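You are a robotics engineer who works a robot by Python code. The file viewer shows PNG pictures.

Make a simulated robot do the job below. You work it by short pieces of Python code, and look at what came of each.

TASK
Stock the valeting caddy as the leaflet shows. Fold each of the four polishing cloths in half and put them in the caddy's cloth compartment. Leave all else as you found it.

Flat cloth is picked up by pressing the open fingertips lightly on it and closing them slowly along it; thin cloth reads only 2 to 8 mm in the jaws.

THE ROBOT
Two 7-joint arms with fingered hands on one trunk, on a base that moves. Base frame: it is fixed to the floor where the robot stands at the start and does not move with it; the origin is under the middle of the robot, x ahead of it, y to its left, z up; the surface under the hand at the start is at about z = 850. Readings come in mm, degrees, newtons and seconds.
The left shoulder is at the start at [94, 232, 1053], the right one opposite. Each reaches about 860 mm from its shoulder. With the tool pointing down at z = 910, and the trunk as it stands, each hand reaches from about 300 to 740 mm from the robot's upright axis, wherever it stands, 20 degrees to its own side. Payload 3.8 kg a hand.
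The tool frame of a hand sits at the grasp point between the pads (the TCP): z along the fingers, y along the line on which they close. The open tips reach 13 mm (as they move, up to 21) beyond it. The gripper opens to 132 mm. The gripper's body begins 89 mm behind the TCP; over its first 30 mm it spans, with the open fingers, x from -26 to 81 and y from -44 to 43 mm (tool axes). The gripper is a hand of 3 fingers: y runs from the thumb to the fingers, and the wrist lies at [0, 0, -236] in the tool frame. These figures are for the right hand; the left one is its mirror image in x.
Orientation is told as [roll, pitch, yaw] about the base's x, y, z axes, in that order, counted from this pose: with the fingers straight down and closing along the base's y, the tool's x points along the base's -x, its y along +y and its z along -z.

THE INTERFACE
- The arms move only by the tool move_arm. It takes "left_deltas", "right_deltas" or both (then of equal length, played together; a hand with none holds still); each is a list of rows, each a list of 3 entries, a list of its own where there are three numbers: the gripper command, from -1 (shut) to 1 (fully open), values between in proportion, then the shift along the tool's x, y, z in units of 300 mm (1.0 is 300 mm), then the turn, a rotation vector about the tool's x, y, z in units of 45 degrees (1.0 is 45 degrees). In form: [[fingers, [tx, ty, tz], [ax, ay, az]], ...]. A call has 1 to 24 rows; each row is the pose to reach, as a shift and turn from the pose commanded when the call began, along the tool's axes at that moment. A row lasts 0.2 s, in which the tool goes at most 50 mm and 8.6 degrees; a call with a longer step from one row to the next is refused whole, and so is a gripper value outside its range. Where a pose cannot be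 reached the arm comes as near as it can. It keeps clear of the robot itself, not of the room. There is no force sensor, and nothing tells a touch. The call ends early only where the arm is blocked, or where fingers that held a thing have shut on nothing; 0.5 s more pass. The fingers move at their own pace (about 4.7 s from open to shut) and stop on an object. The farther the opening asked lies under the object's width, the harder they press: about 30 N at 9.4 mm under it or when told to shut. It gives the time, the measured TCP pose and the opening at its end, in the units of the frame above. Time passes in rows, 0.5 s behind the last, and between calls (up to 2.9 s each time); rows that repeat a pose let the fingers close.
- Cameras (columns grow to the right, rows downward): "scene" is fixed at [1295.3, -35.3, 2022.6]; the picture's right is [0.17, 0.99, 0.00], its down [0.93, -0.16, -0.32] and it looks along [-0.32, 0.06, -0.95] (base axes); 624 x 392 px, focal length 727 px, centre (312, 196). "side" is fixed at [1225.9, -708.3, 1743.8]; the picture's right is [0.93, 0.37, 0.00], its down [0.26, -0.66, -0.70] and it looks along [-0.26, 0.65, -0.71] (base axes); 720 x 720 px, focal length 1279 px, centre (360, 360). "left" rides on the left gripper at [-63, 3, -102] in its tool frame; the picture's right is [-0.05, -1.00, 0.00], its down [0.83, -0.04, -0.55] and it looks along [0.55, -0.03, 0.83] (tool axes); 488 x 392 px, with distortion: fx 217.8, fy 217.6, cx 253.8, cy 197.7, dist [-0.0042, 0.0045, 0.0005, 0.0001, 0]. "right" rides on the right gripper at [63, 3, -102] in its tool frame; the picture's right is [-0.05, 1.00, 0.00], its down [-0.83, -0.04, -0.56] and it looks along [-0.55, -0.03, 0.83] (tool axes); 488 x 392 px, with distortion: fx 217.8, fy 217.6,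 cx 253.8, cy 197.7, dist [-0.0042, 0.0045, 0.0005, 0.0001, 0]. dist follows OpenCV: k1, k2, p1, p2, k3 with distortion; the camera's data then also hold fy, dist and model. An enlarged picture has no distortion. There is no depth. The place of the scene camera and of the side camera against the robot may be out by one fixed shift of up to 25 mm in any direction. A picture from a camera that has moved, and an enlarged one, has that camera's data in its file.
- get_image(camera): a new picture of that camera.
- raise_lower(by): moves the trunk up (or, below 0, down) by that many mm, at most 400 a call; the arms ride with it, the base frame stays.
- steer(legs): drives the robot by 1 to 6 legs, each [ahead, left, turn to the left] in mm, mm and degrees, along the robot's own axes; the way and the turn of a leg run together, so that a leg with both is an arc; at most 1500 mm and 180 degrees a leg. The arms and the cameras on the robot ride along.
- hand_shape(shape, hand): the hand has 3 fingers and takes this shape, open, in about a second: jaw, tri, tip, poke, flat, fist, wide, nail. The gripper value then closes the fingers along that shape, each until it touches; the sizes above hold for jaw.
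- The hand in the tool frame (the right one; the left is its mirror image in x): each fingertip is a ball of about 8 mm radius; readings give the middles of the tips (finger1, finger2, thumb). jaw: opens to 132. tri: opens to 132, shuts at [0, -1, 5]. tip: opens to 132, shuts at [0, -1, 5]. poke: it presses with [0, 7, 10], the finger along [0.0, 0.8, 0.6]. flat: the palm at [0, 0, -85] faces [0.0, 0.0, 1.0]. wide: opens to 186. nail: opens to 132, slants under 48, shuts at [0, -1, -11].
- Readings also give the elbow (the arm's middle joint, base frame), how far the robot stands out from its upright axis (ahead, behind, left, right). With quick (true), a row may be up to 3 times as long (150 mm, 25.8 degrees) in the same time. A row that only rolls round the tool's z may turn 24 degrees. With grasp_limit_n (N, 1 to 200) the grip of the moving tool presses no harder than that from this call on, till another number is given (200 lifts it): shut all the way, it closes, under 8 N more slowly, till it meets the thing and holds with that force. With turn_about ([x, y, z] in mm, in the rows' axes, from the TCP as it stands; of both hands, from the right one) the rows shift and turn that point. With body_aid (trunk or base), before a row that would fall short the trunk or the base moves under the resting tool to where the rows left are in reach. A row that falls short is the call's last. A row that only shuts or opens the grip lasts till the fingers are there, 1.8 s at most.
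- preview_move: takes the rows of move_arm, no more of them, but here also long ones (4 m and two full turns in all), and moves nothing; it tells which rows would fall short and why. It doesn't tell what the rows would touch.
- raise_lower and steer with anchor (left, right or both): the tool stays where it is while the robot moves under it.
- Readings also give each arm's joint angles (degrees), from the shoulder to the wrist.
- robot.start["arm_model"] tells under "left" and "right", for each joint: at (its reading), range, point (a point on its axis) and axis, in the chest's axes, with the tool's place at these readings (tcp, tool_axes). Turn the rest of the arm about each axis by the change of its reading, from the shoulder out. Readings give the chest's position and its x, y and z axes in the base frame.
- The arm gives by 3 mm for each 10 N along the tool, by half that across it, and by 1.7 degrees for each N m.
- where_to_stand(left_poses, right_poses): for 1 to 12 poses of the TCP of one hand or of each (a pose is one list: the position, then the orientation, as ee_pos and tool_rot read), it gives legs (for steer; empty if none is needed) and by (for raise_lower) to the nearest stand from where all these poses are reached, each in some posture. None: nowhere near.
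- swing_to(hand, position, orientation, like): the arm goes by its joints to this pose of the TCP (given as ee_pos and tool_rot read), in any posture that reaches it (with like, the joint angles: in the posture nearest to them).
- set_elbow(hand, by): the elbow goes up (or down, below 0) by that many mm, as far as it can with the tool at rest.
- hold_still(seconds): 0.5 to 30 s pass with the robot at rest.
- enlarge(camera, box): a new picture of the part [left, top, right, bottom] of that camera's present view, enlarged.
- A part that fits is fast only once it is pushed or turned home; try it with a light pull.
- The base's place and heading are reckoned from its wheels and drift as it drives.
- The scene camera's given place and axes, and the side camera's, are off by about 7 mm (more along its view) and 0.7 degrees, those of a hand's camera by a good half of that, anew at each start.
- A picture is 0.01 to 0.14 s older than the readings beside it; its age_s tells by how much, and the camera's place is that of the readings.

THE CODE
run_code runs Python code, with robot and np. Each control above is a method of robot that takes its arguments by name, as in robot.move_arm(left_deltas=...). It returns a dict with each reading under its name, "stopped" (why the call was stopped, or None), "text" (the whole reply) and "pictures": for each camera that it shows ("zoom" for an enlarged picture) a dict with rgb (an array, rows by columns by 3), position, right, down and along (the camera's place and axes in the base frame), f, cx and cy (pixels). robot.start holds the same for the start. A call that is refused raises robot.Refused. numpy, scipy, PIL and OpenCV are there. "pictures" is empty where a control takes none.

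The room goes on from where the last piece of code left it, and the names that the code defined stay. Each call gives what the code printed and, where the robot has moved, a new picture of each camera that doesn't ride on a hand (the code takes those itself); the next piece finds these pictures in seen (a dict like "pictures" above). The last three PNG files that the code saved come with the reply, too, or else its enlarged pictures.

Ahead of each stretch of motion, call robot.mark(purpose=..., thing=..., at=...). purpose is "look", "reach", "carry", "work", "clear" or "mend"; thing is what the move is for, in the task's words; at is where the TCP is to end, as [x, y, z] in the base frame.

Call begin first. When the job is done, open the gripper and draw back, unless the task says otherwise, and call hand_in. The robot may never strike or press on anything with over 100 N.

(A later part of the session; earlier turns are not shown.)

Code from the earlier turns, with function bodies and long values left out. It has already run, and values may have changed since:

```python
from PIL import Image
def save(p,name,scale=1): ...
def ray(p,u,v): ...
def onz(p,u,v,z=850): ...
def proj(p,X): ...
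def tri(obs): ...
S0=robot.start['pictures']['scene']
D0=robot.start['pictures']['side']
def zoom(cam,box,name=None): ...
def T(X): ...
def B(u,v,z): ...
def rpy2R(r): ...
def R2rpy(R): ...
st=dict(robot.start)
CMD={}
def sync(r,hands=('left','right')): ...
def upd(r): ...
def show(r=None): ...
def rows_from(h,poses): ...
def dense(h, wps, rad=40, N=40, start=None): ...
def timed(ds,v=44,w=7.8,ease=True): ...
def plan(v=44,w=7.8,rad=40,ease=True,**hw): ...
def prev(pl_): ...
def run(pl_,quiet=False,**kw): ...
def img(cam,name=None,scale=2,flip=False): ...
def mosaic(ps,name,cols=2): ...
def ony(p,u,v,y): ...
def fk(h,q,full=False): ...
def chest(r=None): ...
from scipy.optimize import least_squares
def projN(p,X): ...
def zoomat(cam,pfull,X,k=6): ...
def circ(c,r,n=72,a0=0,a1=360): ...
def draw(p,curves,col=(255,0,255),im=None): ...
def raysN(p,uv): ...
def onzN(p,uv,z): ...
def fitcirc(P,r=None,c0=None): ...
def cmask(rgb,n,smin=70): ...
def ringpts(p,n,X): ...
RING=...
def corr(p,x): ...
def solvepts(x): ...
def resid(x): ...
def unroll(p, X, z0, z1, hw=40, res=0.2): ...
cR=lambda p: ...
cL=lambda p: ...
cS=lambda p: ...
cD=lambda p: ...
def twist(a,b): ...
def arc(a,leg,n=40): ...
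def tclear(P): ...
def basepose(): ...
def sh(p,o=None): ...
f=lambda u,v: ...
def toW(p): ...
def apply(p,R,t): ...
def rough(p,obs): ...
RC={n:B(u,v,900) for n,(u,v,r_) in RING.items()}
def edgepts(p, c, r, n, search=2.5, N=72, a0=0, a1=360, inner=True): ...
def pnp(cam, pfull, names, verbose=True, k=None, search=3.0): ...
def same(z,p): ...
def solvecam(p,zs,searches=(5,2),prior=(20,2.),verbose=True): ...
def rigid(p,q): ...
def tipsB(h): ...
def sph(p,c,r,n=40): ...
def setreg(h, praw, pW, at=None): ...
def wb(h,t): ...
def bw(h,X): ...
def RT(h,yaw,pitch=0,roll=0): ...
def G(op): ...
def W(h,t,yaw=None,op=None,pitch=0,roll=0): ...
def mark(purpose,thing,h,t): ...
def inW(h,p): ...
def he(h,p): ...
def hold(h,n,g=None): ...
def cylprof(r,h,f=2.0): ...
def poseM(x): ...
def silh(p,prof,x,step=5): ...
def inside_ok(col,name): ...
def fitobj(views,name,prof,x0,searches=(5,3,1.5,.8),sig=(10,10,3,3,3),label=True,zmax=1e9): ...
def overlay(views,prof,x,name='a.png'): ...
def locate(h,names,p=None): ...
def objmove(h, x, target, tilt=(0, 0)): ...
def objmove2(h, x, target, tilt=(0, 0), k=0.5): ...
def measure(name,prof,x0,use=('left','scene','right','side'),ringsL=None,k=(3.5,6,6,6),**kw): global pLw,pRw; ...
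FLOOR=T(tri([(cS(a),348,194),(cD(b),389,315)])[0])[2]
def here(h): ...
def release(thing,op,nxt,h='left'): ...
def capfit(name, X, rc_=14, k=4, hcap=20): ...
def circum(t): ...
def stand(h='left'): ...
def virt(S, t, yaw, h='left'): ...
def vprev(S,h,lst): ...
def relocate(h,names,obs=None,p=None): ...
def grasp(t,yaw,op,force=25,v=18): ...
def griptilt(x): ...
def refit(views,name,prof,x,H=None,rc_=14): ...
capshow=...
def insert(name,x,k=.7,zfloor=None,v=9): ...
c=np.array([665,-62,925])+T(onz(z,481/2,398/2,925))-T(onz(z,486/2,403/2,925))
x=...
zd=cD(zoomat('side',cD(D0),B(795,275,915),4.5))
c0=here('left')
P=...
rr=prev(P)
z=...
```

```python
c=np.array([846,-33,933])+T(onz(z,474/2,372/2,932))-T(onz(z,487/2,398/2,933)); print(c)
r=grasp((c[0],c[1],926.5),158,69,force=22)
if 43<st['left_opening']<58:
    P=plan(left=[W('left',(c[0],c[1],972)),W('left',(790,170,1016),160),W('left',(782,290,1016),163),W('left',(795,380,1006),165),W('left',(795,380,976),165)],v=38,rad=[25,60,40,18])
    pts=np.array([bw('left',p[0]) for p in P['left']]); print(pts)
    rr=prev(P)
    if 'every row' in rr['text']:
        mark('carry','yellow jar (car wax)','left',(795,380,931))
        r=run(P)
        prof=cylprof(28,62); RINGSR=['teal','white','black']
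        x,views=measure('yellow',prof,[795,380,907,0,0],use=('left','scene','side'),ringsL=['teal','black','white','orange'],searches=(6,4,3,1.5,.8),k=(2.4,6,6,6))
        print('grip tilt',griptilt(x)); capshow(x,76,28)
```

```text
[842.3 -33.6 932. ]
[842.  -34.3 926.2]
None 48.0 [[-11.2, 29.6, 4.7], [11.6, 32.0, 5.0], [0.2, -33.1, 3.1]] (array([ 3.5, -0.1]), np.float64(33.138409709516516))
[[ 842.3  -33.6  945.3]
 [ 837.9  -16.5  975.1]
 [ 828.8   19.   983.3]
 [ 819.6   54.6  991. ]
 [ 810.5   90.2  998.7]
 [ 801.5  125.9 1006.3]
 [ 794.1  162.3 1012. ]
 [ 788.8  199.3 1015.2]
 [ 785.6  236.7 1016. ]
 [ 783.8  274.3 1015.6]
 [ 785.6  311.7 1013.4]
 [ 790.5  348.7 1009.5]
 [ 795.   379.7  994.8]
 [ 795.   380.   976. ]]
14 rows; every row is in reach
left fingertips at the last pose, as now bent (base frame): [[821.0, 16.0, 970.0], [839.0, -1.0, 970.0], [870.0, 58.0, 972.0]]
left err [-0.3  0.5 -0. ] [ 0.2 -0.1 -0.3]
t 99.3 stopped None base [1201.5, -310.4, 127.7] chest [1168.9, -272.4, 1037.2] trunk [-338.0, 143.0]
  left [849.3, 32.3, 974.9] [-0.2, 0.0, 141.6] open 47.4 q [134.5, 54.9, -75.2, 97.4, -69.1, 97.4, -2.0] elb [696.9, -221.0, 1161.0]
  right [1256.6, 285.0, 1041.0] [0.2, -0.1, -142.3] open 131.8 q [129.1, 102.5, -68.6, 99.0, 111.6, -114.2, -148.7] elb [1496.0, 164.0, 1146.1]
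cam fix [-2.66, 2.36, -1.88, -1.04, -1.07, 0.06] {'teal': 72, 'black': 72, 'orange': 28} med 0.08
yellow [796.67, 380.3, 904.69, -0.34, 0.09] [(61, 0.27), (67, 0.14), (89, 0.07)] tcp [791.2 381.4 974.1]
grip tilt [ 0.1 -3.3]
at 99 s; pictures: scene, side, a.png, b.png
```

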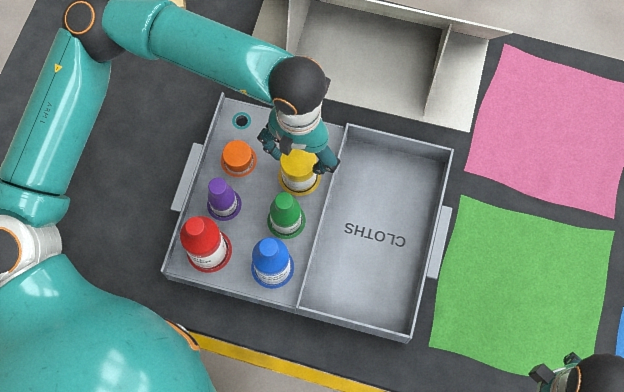

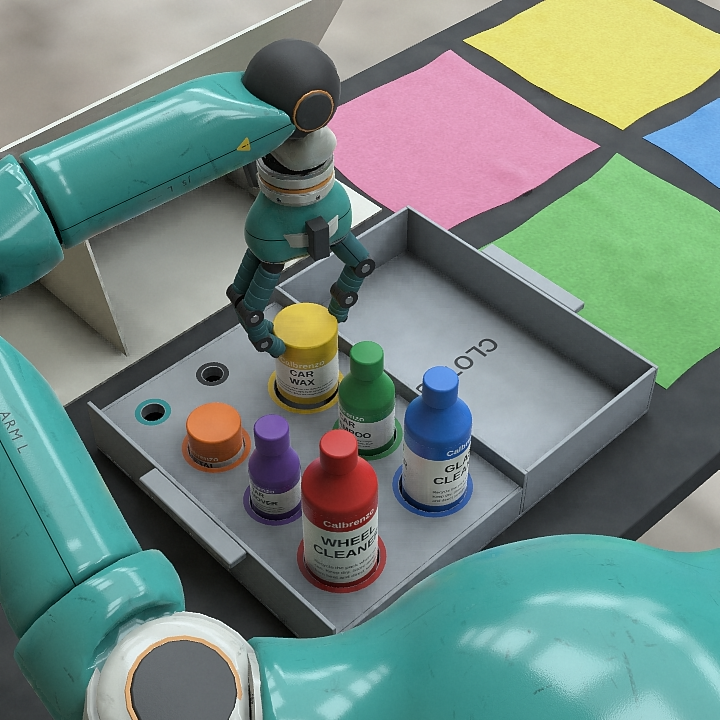

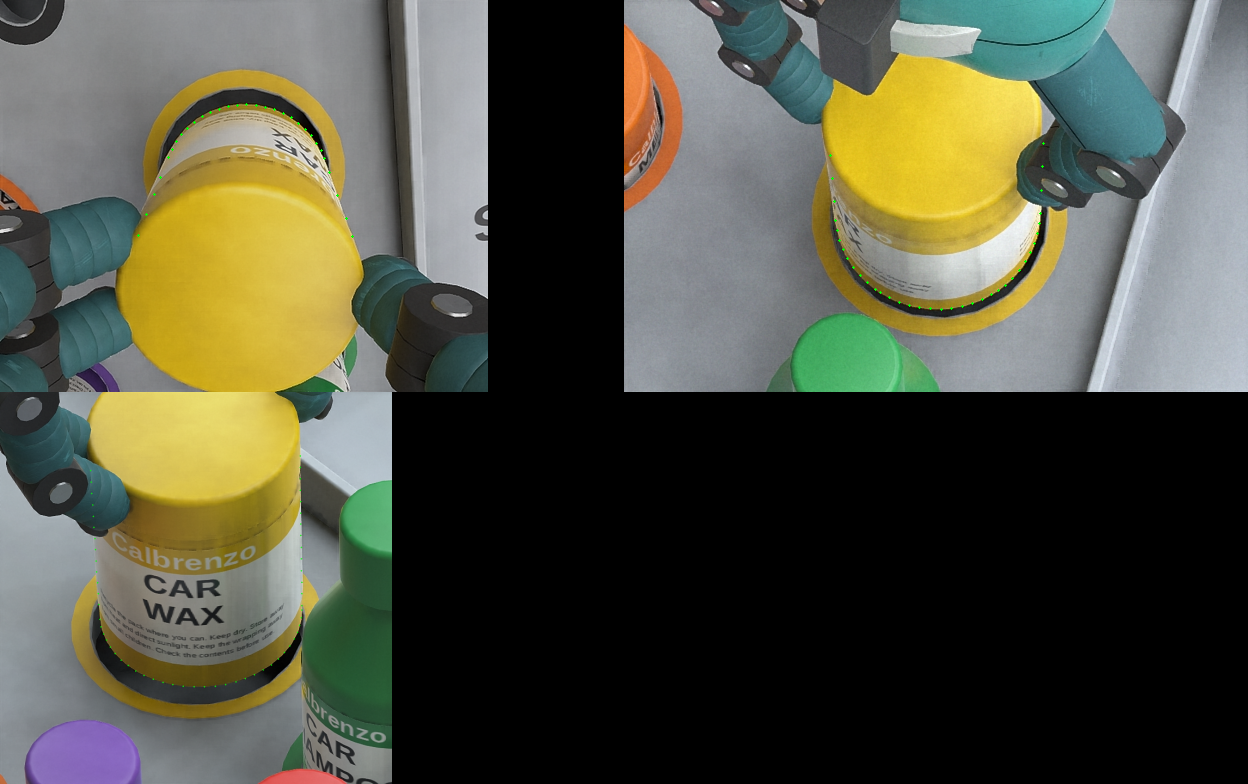

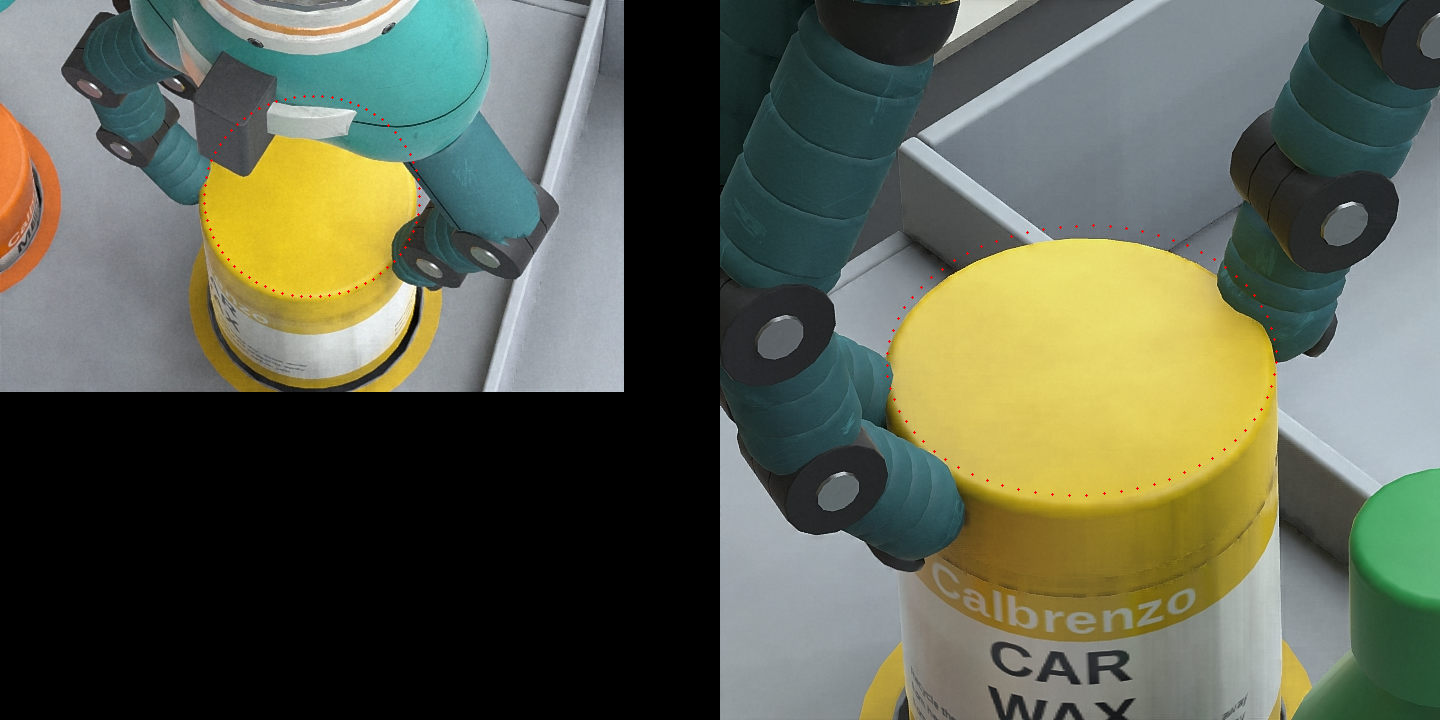

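```python
x2,info=fitobj(views[1:],'yellow',prof,np.r_[x[:3],0.1,0.4],searches=(1.5,.8),sig=(10,10,5,.002,.002)); print(np.round(x2,2).tolist(),info)
r=insert('yellow',x2)
zd=cD(zoomat('side',cD(D0),B(795,380,915),4.5)); Image.fromarray(draw(zd,[circ(B(795,380,FLOOR+73),28),circ(RC['yellow'],35)])).save('a.png')
```

```text
[796.85, 380.34, 905.08, 0.1, 0.4] [(67, 0.02), (89, 0.09)]
left err [-0.1 -0.1  0.7] [-0.2 -0.1 -0.2]
t 101.0 stopped None base [1201.5, -310.3, 127.7] chest [1169.3, -272.3, 1037.3] trunk [-338.0, 143.0]
  left [847.2, 32.6, 932.8] [0.0, 0.6, 141.6] open 47.4 q [130.2, 55.0, -76.4, 100.1, -72.3, 93.9, -1.5] elb [690.0, -220.1, 1140.1]
  right [1257.0, 285.1, 1040.9] [0.2, -0.1, -142.4] open 131.8 q [129.1, 102.5, -68.6, 99.0, 111.6, -114.2, -148.7] elb [1496.0, 164.0, 1146.1]
at 101 s; pictures: scene, side, a.png
```

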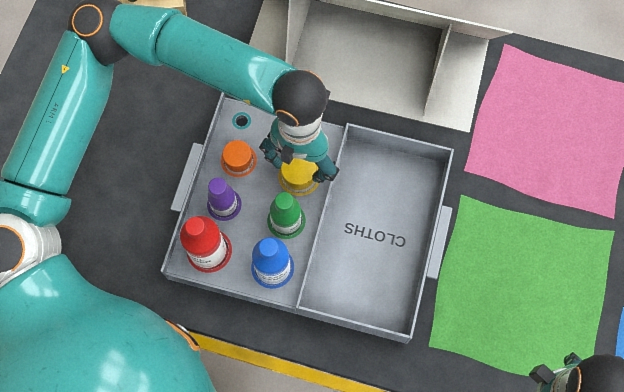

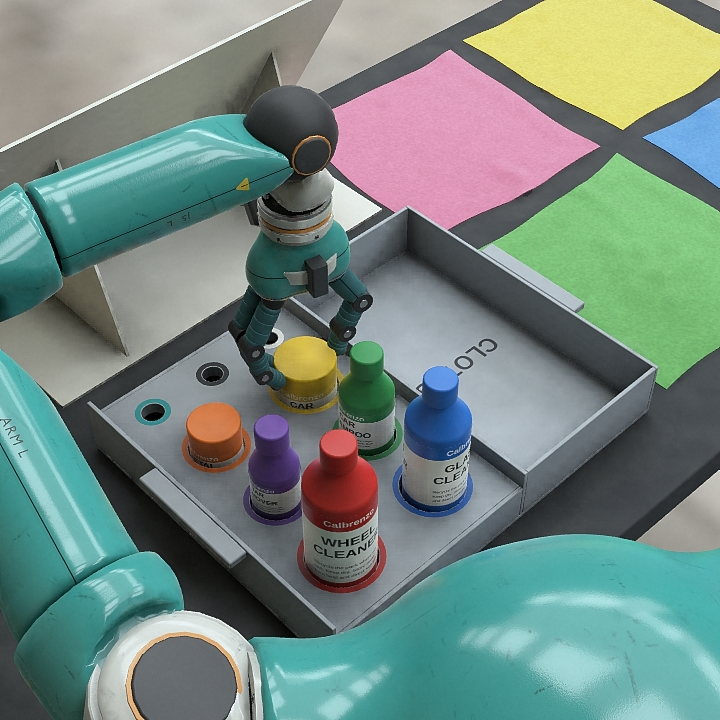

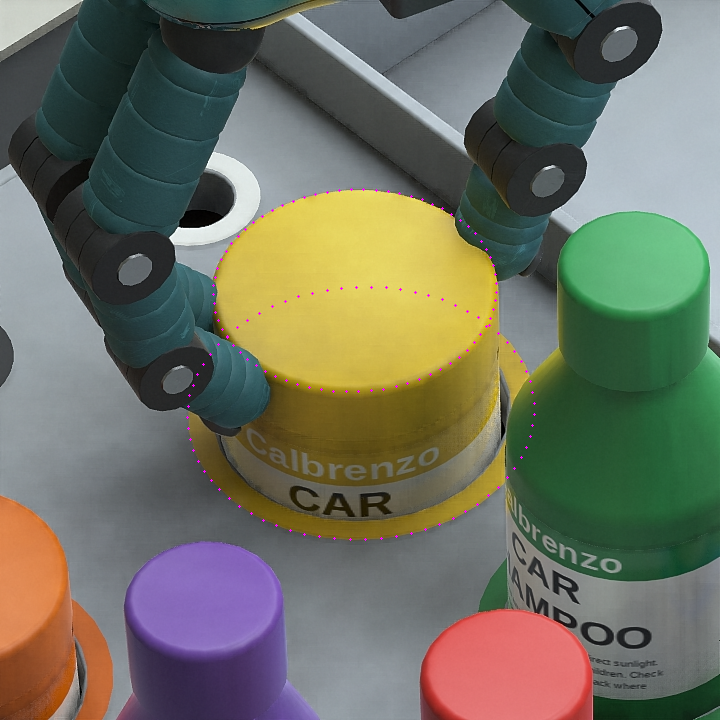

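```python
release('yellow jar (car wax)',66,(795,380,975))
c0=here('left')
def tcpfor(c,yaw,dy):
    a=np.radians(yaw); return (c[0]+dy*np.sin(a),c[1]-dy*np.cos(a))
t=tcpfor((542,-2.5),112,2.2)
P=plan(left=[W('left',(c0[0],c0[1],978)),W('left',(745,250,1030),150,42),W('left',(640,70,1072),122),W('left',(*t,1070),112),W('left',(*t,1054),112)],v=44,rad=[16,60,50,12])
pts=np.array([bw('left',p[0]) for p in P['left']]); print(pts)
rr=prev(P)
if 'every row' in rr['text']:
    mark('reach','teal brush','left',(*t,991))
    r=run(P)
    pL=img('left','l.png',1.5)
    z=capfit('teal',(542,-2.5,1000),k=2.6); Image.fromarray(draw(z,[circ(B(542,-2.5,1032),8.6,36),circ(B(542,-2.5,1023),14,48),circ(B(542,-2.5,891),10,36)],(0,0,255))).resize((976,784)).save('a.png')
```

```text
[[ 789.1  381.   951.8]
 [ 783.6  364.5  984.5]
 [ 771.4  328.2  999. ]
 [ 758.9  291.8 1013.3]
 [ 744.4  255.7 1026. ]
 [ 727.   220.1 1036.6]
 [ 707.2  185.2 1045.1]
 [ 686.9  150.5 1053.2]
 [ 666.7  115.7 1061.3]
 [ 644.    82.3 1068. ]
 [ 615.7   52.9 1071.1]
 [ 583.4   27.7 1070.8]
 [ 550.5    3.2 1069.8]
 [ 544.    -1.7 1054. ]]
14 rows; every row is in reach
left fingertips at the last pose, as now bent (base frame): [[431.0, -210.0, 1049.0], [430.0, -234.0, 1049.0], [513.0, -223.0, 1051.0]]
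left err [-0.1 -0.4 -0.5] [-0.3 -0.1 -0.1]
t 105.5 stopped None base [1201.5, -310.4, 127.7] chest [1169.4, -272.2, 1038.0] trunk [-338.0, 143.0]
  left [471.2, -223.0, 1054.3] [-0.1, 0.3, 88.7] open 41.9 q [142.4, 91.4, -91.0, 60.8, -79.1, 113.1, -128.9] elb [659.2, -420.2, 1170.2]
  right [1257.0, 285.1, 1040.8] [0.2, -0.1, -142.4] open 131.8 q [129.0, 102.5, -68.7, 99.1, 111.6, -114.0, -148.7] elb [1495.9, 164.0, 1147.1]
at 105 s; pictures: scene, side, l.png, a.png
```

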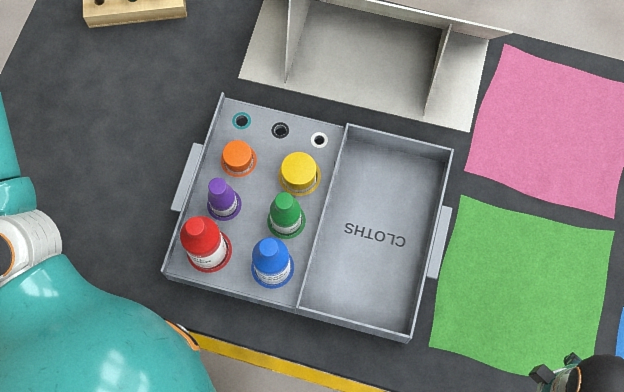

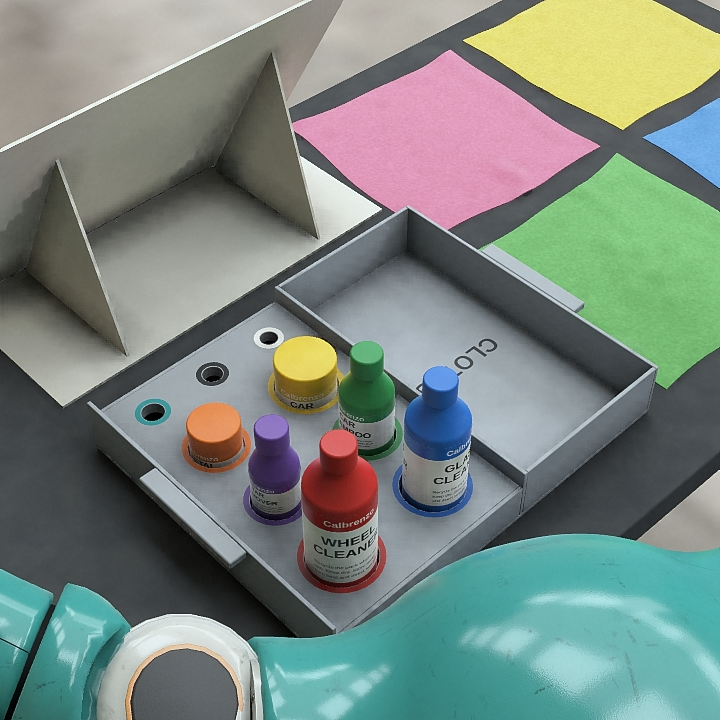

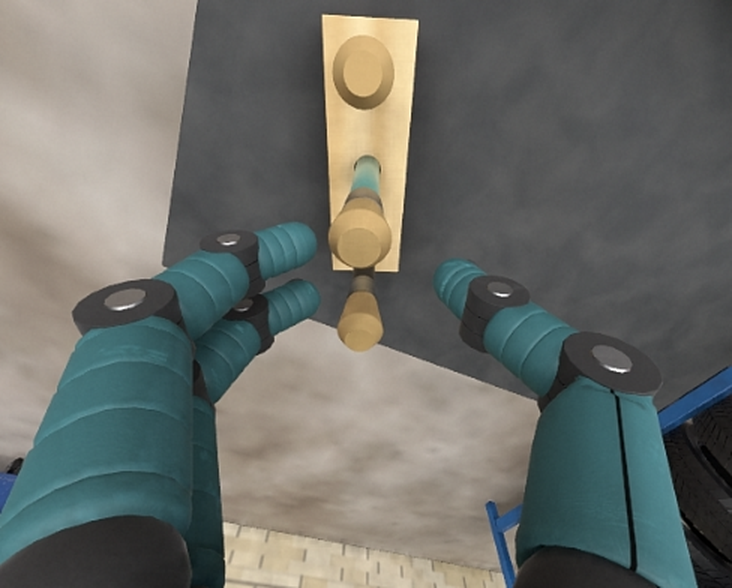

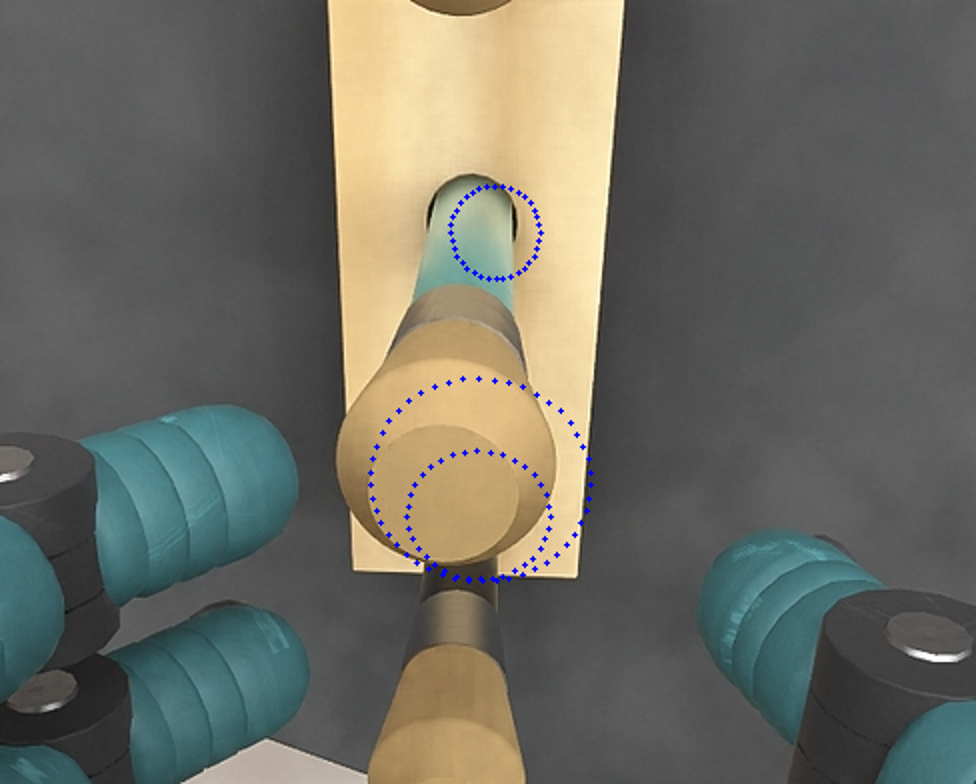

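```python
def shift(z,c,zz,act,pred): return np.array([c[0],c[1],zz])+T(onz(z,act[0]/2,act[1]/2,zz))-T(onz(z,pred[0]/2,pred[1]/2,zz))
e1=shift(z,(542,-2.5),1032,(443,493),(479,516)); e2=shift(z,(542,-2.5),1023,(446,461),(481,479)); e3=shift(z,(542,-2.5),891,(472,221),(496,233)); print(e1,e2,e3)
c=e2*.7+e3*.3; t=tcpfor(c,112,2.2); print(c,t)
pw=inW('left',he('left',pL)); print('white top',T(onz(pw,363.5/1.5,72/1.5,1012)),'black top',T(onz(pw,360/1.5,336/1.5,1022)))
r=run(plan(left=[W('left',(*t,1044),112),W('left',(*t,991),112,36)],v=20,rad=4))
pL=img('left'); tp=tipsB('left'); zc=zoomat('left',pL,np.array(st['left_ee_pos'])+[0,0,-5],2.6)
q=inW('left',he('left',zc))
Image.fromarray(draw(he('left',zc),[sph(zc,t_,8) for t_ in tp],im=draw(q,[circ(B(c[0],c[1],996),10),circ(B(c[0],c[1],976),10),circ(B(c[0],c[1],1023),14)],(0,0,255)))).resize((976,784)).save('a.png')
```

```text
[ 536.9   -1.5 1032. ] [ 537.    -2.1 1023. ] [536.1  -2.4 891. ]
[536.7  -2.2 983.4] (np.float64(538.7779186203926), np.float64(-1.3593499422764825))
white top [ 514.2   54.1 1012. ] black top [ 558.5  -53.4 1022. ]
left err [-0.6  0.3 -0.4] [-0.2 -0.1 -0.1]
t 106.8 stopped None base [1201.5, -310.3, 127.7] chest [1169.4, -272.2, 1038.0] trunk [-338.0, 143.0]
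  left [466.0, -220.0, 991.4] [-0.1, 0.2, 88.7] open 34.7 q [134.4, 95.0, -91.4, 68.5, -76.7, 104.1, -126.5] elb [654.9, -437.0, 1150.1]
  right [1257.0, 285.1, 1040.9] [0.2, -0.1, -142.4] open 131.8 q [129.0, 102.6, -68.7, 99.1, 111.6, -114.0, -148.7] elb [1495.9, 164.0, 1147.1]
at 107 s; pictures: scene, side, a.png
```

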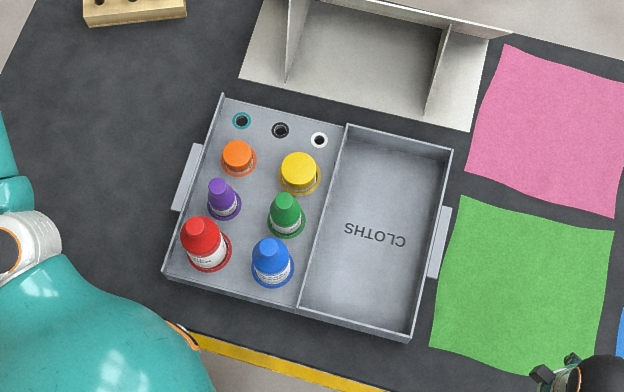

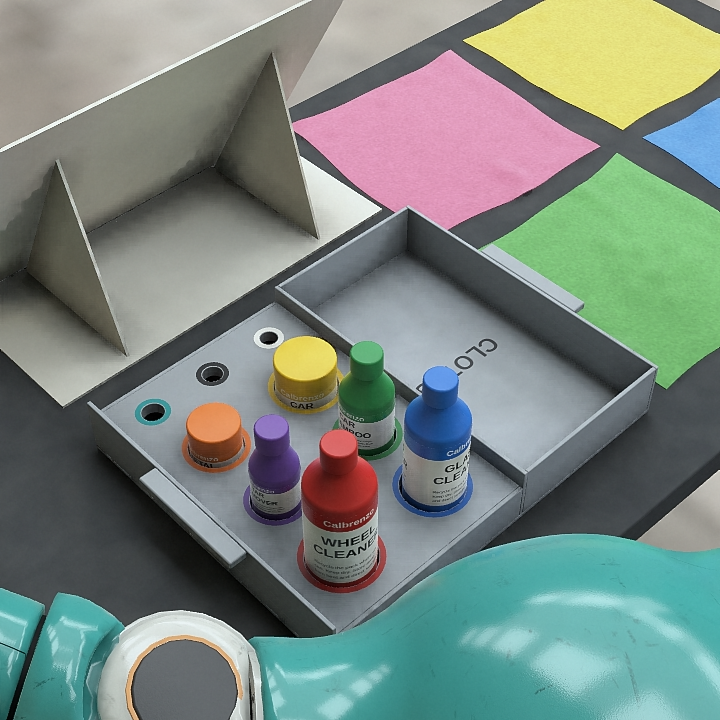

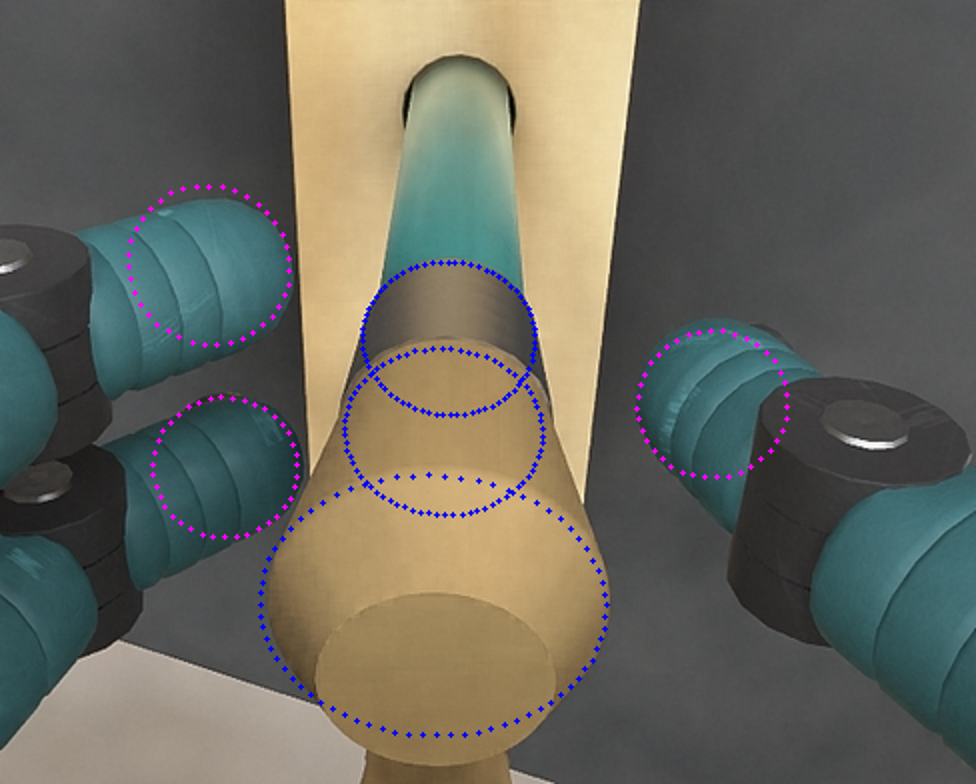

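```python
r=run({'left':hold('left',1,-1.)},grasp_limit_n=12,quiet=True)
print(r['stopped'],st['left_opening'],st['left_fingertips'],circum(st['left_fingertips']))
zc=zoomat('left',pL,np.array(st['left_ee_pos'])+[0,0,-5],2.6); q=inW('left',he('left',zc))
Image.fromarray(draw(q,[circ(B(c[0],c[1],996),10),circ(B(c[0],c[1],976),10),circ(B(c[0],c[1],1023),14)],(0,0,255))).resize((976,784)).save('a.png')
th=tcpfor((725,259.5),90,2.2)
P1=plan(left=[W('left',(*t,1036))],v=14,ease=False)
a_=P1['left'][-1]
P2=timed([dense('left',[W('left',(*t,1050)),W('left',(660,120,1068),100),W('left',(*th,1064),90),W('left',(*th,1041),90)],[10,60,14],start=a_)],v=36,ease=False)[0]
P={'left':P1['left']+P2}
pts=np.array([bw('left',p[0]) for p in P['left']]); print(pts); rr=prev(P)
```

```text
None 12.7 [[-11.8, 14.9, 5.5], [11.5, 15.5, 5.2], [-0.2, -13.9, 4.1]] (array([0.2, 3. ]), np.float64(16.886901083243146))
[[ 538.8   -1.4 1002.2]
 [ 538.8   -1.4 1013.5]
 [ 538.8   -1.4 1024.8]
 [ 538.8   -1.4 1036. ]
 [ 555.9   15.8 1052.5]
 [ 580.9   40.8 1056.3]
 [ 605.9   65.8 1060. ]
 [ 630.5   91.2 1063.5]
 [ 652.9  118.7 1065.8]
 [ 672.4  148.4 1066.7]
 [ 688.9  179.9 1066.3]
 [ 704.3  212.  1065.4]
 [ 719.7  244.  1064.4]
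 [ 727.2  259.5 1041. ]]
14 rows; every row is in reach
left fingertips at the last pose, as now bent (base frame): [[733.0, -38.0, 1037.0], [724.0, -60.0, 1037.0], [755.0, -60.0, 1038.0]]
at 109 s; pictures: scene, side, a.png
```

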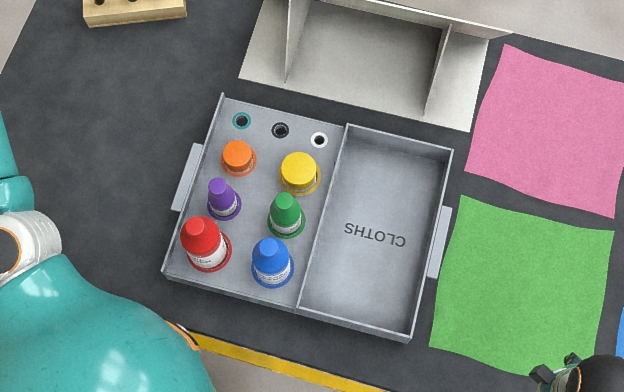

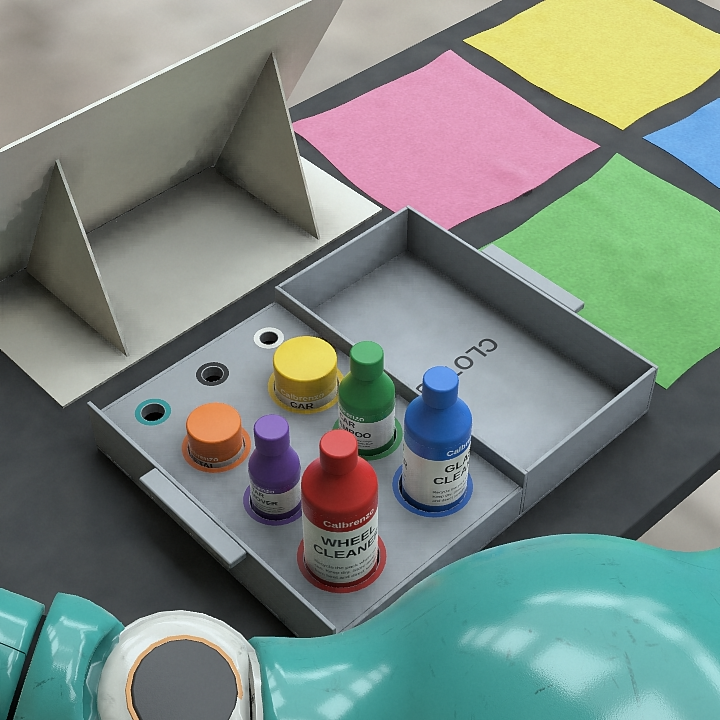

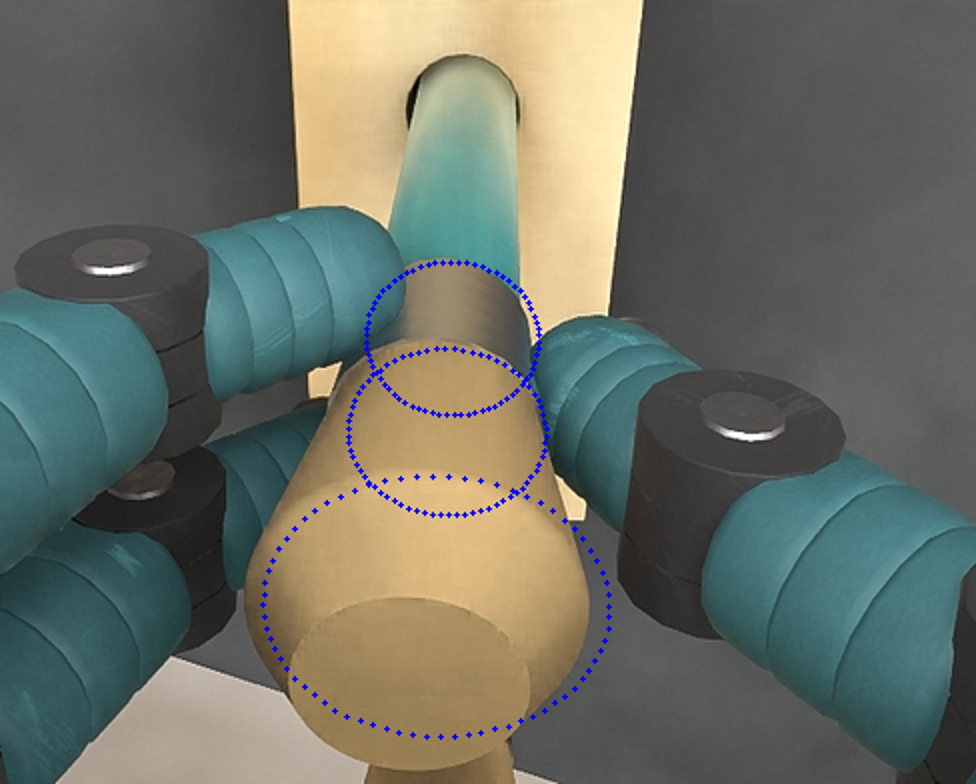

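```python
def brushcarry(t,z0,via,th,zend,yaw):
    P1=plan(left=[W('left',(*t,z0+44))],v=14,ease=False)['left']
    P2=timed([dense('left',[W('left',(*t,z0+56))]+via+[W('left',(*th,zend+22),yaw),W('left',(*th,zend+5),yaw)],[10]+[60]*len(via)+[14],start=P1[-1])],v=35,ease=False)[0]
    e=W('left',(*th,zend),yaw); return {'left':P1+P2+[(e[0],e[1],-1.)]}
P=brushcarry(t,991,[W('left',(660,120,1068),100)],th,1041,90)
mark('carry','teal brush','left',(*th,991))
r=run(P); print(st['left_fingertips'])
pL,pLw=locate('left',['black','white','orange','yellow']); 
X=B(725,259.5,925)
views=[same(zoomat('left',pLw,X,4),pLw),cS(zoomat('scene',cS(S0),X,6)),cD(zoomat('side',cD(D0),X,6))]
pR,pRw=locate('right',['white','black','yellow','teal']); views.append(same(zoomat('right',pRw,X,6),pRw))
prof=cylprof(9,100,2); overlay(views,prof,[725,259.5,912,0,0])
```

```text
left err [-0.7  0.2 -0. ] [0.  0.  0.3]
t 112.0 stopped None base [1201.5, -310.4, 127.7] chest [1169.3, -272.3, 1038.1] trunk [-338.0, 143.0]
  left [741.8, -54.4, 1041.8] [0.0, 0.0, 67.1] open 11.8 q [145.9, 75.3, -85.4, 98.4, -61.4, 102.3, -94.1] elb [674.1, -335.1, 1201.1]
  right [1256.9, 285.1, 1040.8] [0.2, -0.1, -142.3] open 131.8 q [129.0, 102.5, -68.7, 99.1, 111.6, -114.0, -148.7] elb [1495.9, 164.0, 1147.1]
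[[-11.8, 14.9, 5.5], [11.5, 15.5, 5.2], [0.0, -13.1, 3.6]]
cam fix [-4.59, 2.12, -0.07, -0.84, -1.9, -0.23] {'black': 72, 'orange': 38, 'yellow': 22} med 0.04
cam fix [-1.23, -1.31, -2.3, 0.08, -0.1, -0.08] {'white': 20, 'black': 9, 'yellow': 18, 'teal': 15} med 0.09
at 112 s; pictures: scene, side, a.png
```

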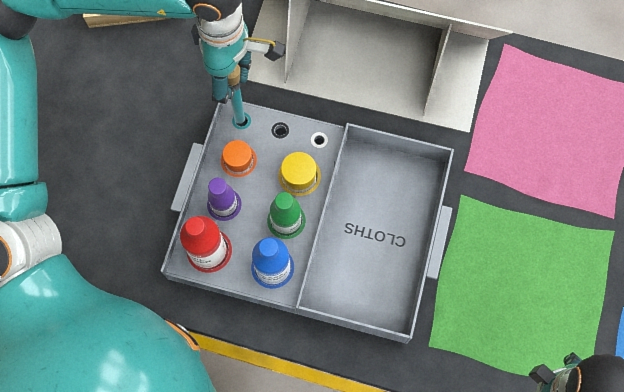

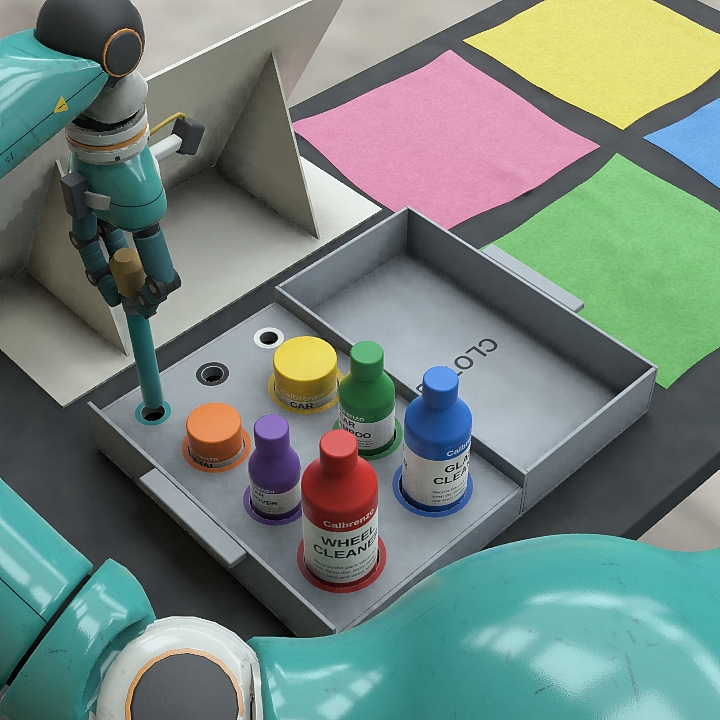

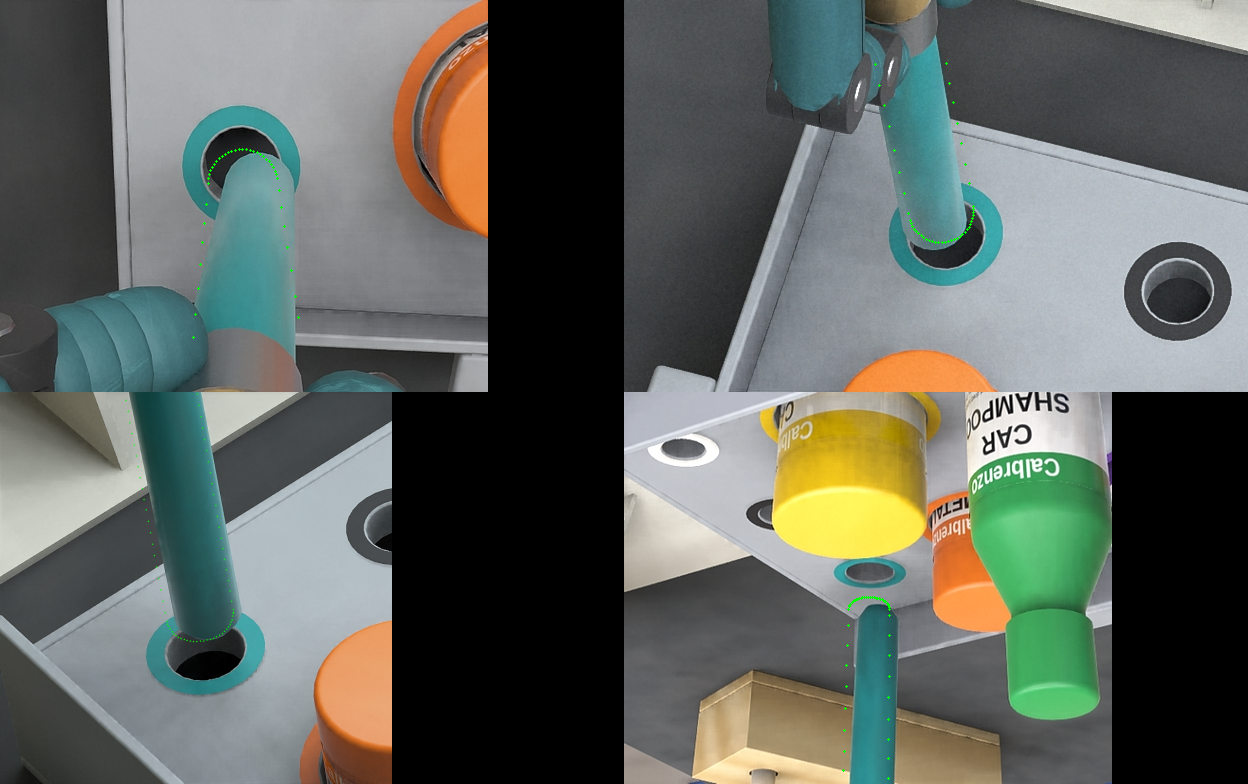

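```python
def rob(r): return np.sign(r)*np.sqrt(np.log1p(r*r))
def solvecam(p,zs,searches=(5,2),prior=(8,.3),verbose=True):
    x=np.zeros(6)
    for se in searches:
        E={n:edgepts(same(z,corr(p,x)),RC[n],RING[n][2],n,se) for n,z in zs.items()}; E={n:e for n,e in E.items() if len(e)>8}
        def f_(y):
            q=corr(p,y); return np.concatenate([.35*rob((np.linalg.norm(onzN(same(zs[n],q),e,900)-RC[n],axis=1)-RING[n][2]+.05)/(.15 if se<3 else 1.)) for n,e in E.items()]+[y[:3]/prior[0],y[3:]/prior[1]])
        s=least_squares(f_,x); x=s.x
    if verbose: print('cam fix',np.round(x,2).tolist(),{n:len(e) for n,e in E.items()})
    return corr(p,x),x
pL,pLw=locate('left',['teal','black','white','orange','yellow']); views[0]=same(views[0],pLw)
prof=cylprof(9,100,3.5)
x,info=fitobj(views,'teal',prof,[728.5,259,914,1,-1],searches=(3,1.5,.8,.6)); print(np.round(x,2).tolist(),info)
x2,info=fitobj(views[1:3],'teal',prof,x,searches=(1.5,.8,.6)); print(np.round(x2,2).tolist(),info)
overlay(views,prof,x); setreg('left',he('left',pL),pLw); print(bw('left',st['left_ee_pos']),griptilt(x))
```

```text
cam fix [3.14, -1.72, 2.39, -0.01, -0.09, -0.05] {'teal': 55, 'black': 72, 'orange': 45, 'yellow': 22}
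[729.52, 259.23, 915.08, -0.08, -1.02] [(59, 0.35), (81, 0.07), (188, 0.17), (129, 0.28)]
[729.71, 259.27, 915.44, -0.01, -1.28] [(82, 0.07), (188, 0.15)]
[ 730.   259.2 1043.4] [ 0.1 -0.9]
at 112 s; pictures: a.png
```

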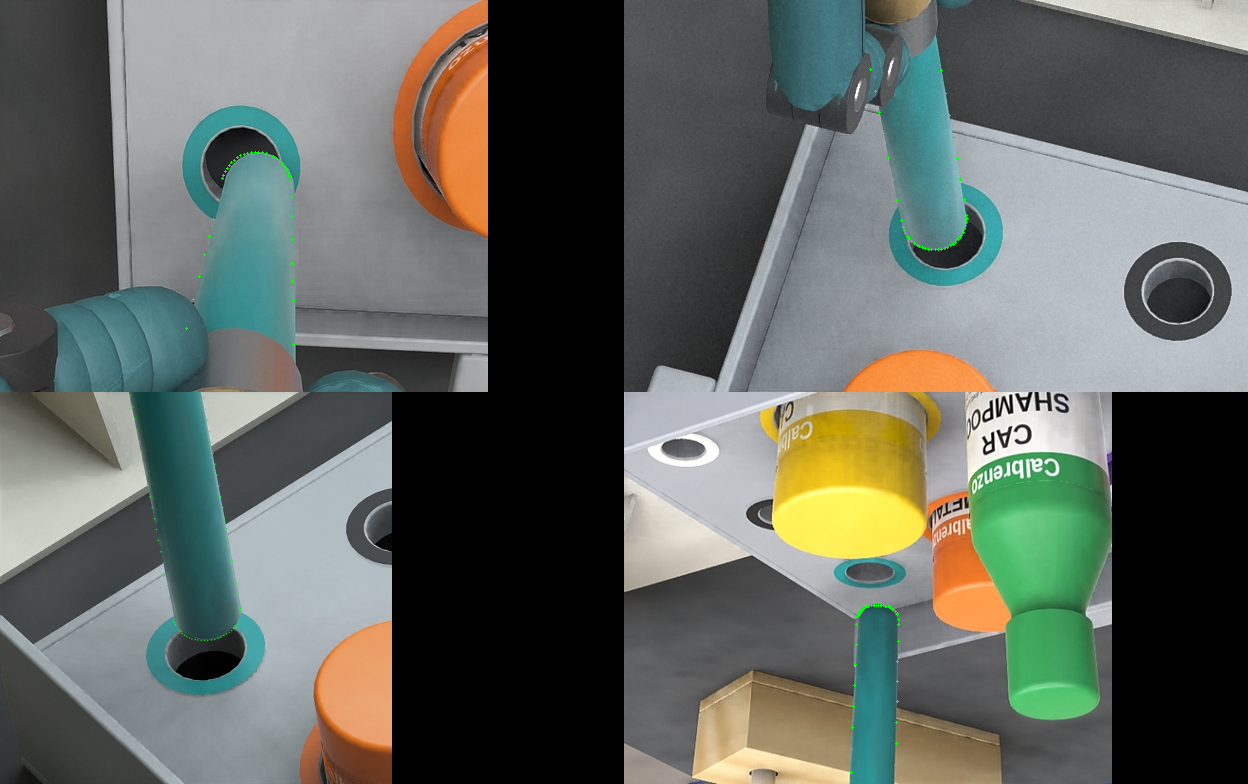

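```python
xm=(x+x2)/2
def insert(name,x,k=.7,zfloor=None,v=9):
    u,vv,_=RING[name]; zf=(FLOOR if zfloor is None else zfloor)+.2
    a=objmove2('left',x,(u,vv,min(905,x[2]-.3)),k=k); c=objmove2('left',x,(u,vv,zf),k=k)
    P1=plan(left=[a],v=4,w=.8,ease=False)['left']; P2=timed([dense('left',[c],0,start=(a[0],a[1],CMD['left'][2]))],v=v)[0]
    return run({'left':P1+P2})
r=insert('teal',xm)
zd=cD(zoomat('side',cD(D0),B(725,259.5,955),3.6)); Image.fromarray(draw(zd,[circ(B(725,259.5,FLOOR+170),8.6),circ(RC['teal'],16)])).save('a.png')
```

```text
left err [-0.2  0.6  0.1] [ 0.1 -0.3  0.1]
t 114.2 stopped None base [1201.5, -310.3, 127.7] chest [1169.4, -272.3, 1038.2] trunk [-338.0, 143.0]
  left [740.3, -53.0, 988.9] [0.9, -0.3, 67.0] open 11.8 q [141.8, 77.2, -87.8, 105.1, -65.2, 95.0, -92.6] elb [665.0, -341.1, 1185.1]
  right [1257.0, 285.1, 1040.8] [0.2, -0.1, -142.4] open 131.8 q [129.0, 102.6, -68.7, 99.1, 111.6, -114.0, -148.7] elb [1495.9, 164.0, 1147.1]
at 114 s; pictures: scene, side, a.png
```

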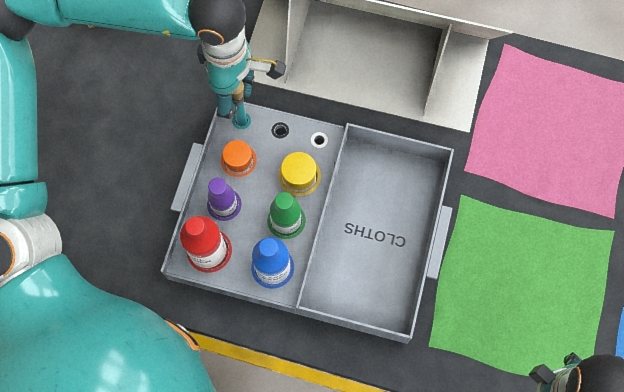

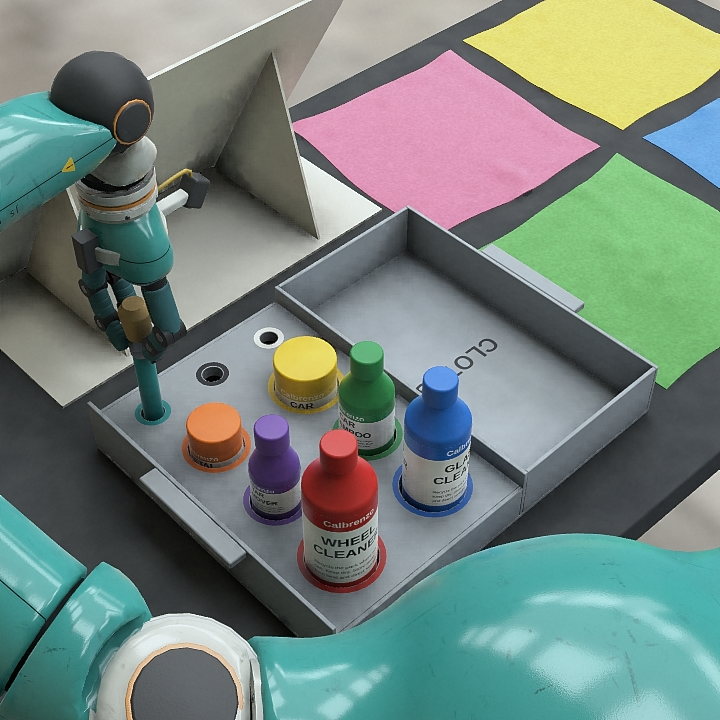

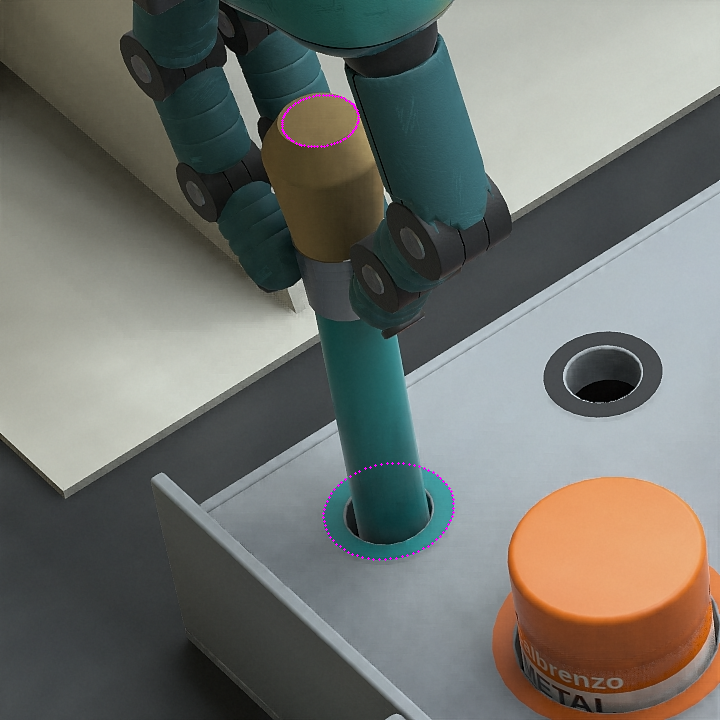

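```python
release('teal brush',44,(727,259.5,1058))
c0=here('left'); cb=(562,-55.5); t=tcpfor(cb,112,2.8)
P1=plan(left=[W('left',(c0[0],c0[1],1048))],v=26,ease=False)['left']
P2=timed([dense('left',[W('left',(c0[0],c0[1],1062)),W('left',(665,110,1064),100,40),W('left',(*t,1058),112),W('left',(*t,1045),112)],[8,60,10],start=P1[-1])],v=42)[0]
P={'left':P1+P2}; rr=prev(P); print(np.array([bw('left',p[0]) for p in P['left']]))
if 'every row' in rr['text']:
    mark('reach','black brush','left',(*t,982))
    r=run(P)
    pL=img('left','l.png',1.5)
    z=capfit('black',(*cb,990),k=2.6); Image.fromarray(draw(z,[circ(B(*cb,1022),7.7,36),circ(B(*cb,1013),12.8,48),circ(B(*cb,891),9,36)],(0,0,255))).resize((976,784)).save('a.png')
```

```text
13 rows; every row is in reach
left fingertips at the last pose, as now bent (base frame): [[436.0, -265.0, 1038.0], [436.0, -289.0, 1038.0], [497.0, -278.0, 1039.0]]
[[ 728.4  259.4 1009.6]
 [ 728.4  259.4 1028.8]
 [ 728.4  259.4 1048. ]
 [ 724.7  250.4 1062.1]
 [ 708.3  212.  1062.6]
 [ 692.   173.5 1063.1]
 [ 675.   135.3 1063.5]
 [ 656.2   98.  1063.2]
 [ 635.5   61.7 1062.2]
 [ 613.8   26.1 1060.9]
 [ 592.    -9.6 1059.6]
 [ 570.2  -45.2 1058.3]
 [ 564.6  -54.5 1045. ]]
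left err [-0.  -0.2 -0. ] [-0.1 -0.1 -0.2]
t 118.6 stopped None base [1201.5, -310.3, 127.7] chest [1169.4, -272.2, 1037.9] trunk [-338.0, 143.0]
  left [466.5, -278.1, 1043.4] [-0.1, 0.1, 88.7] open 40.3 q [139.2, 99.7, -86.8, 66.4, -81.1, 114.1, -131.7] elb [663.0, -464.2, 1155.1]
  right [1257.1, 285.2, 1040.9] [0.2, -0.1, -142.4] open 131.8 q [129.0, 102.6, -68.7, 99.0, 111.6, -114.0, -148.7] elb [1495.9, 164.0, 1147.1]
at 119 s; pictures: scene, side, l.png, a.png
```

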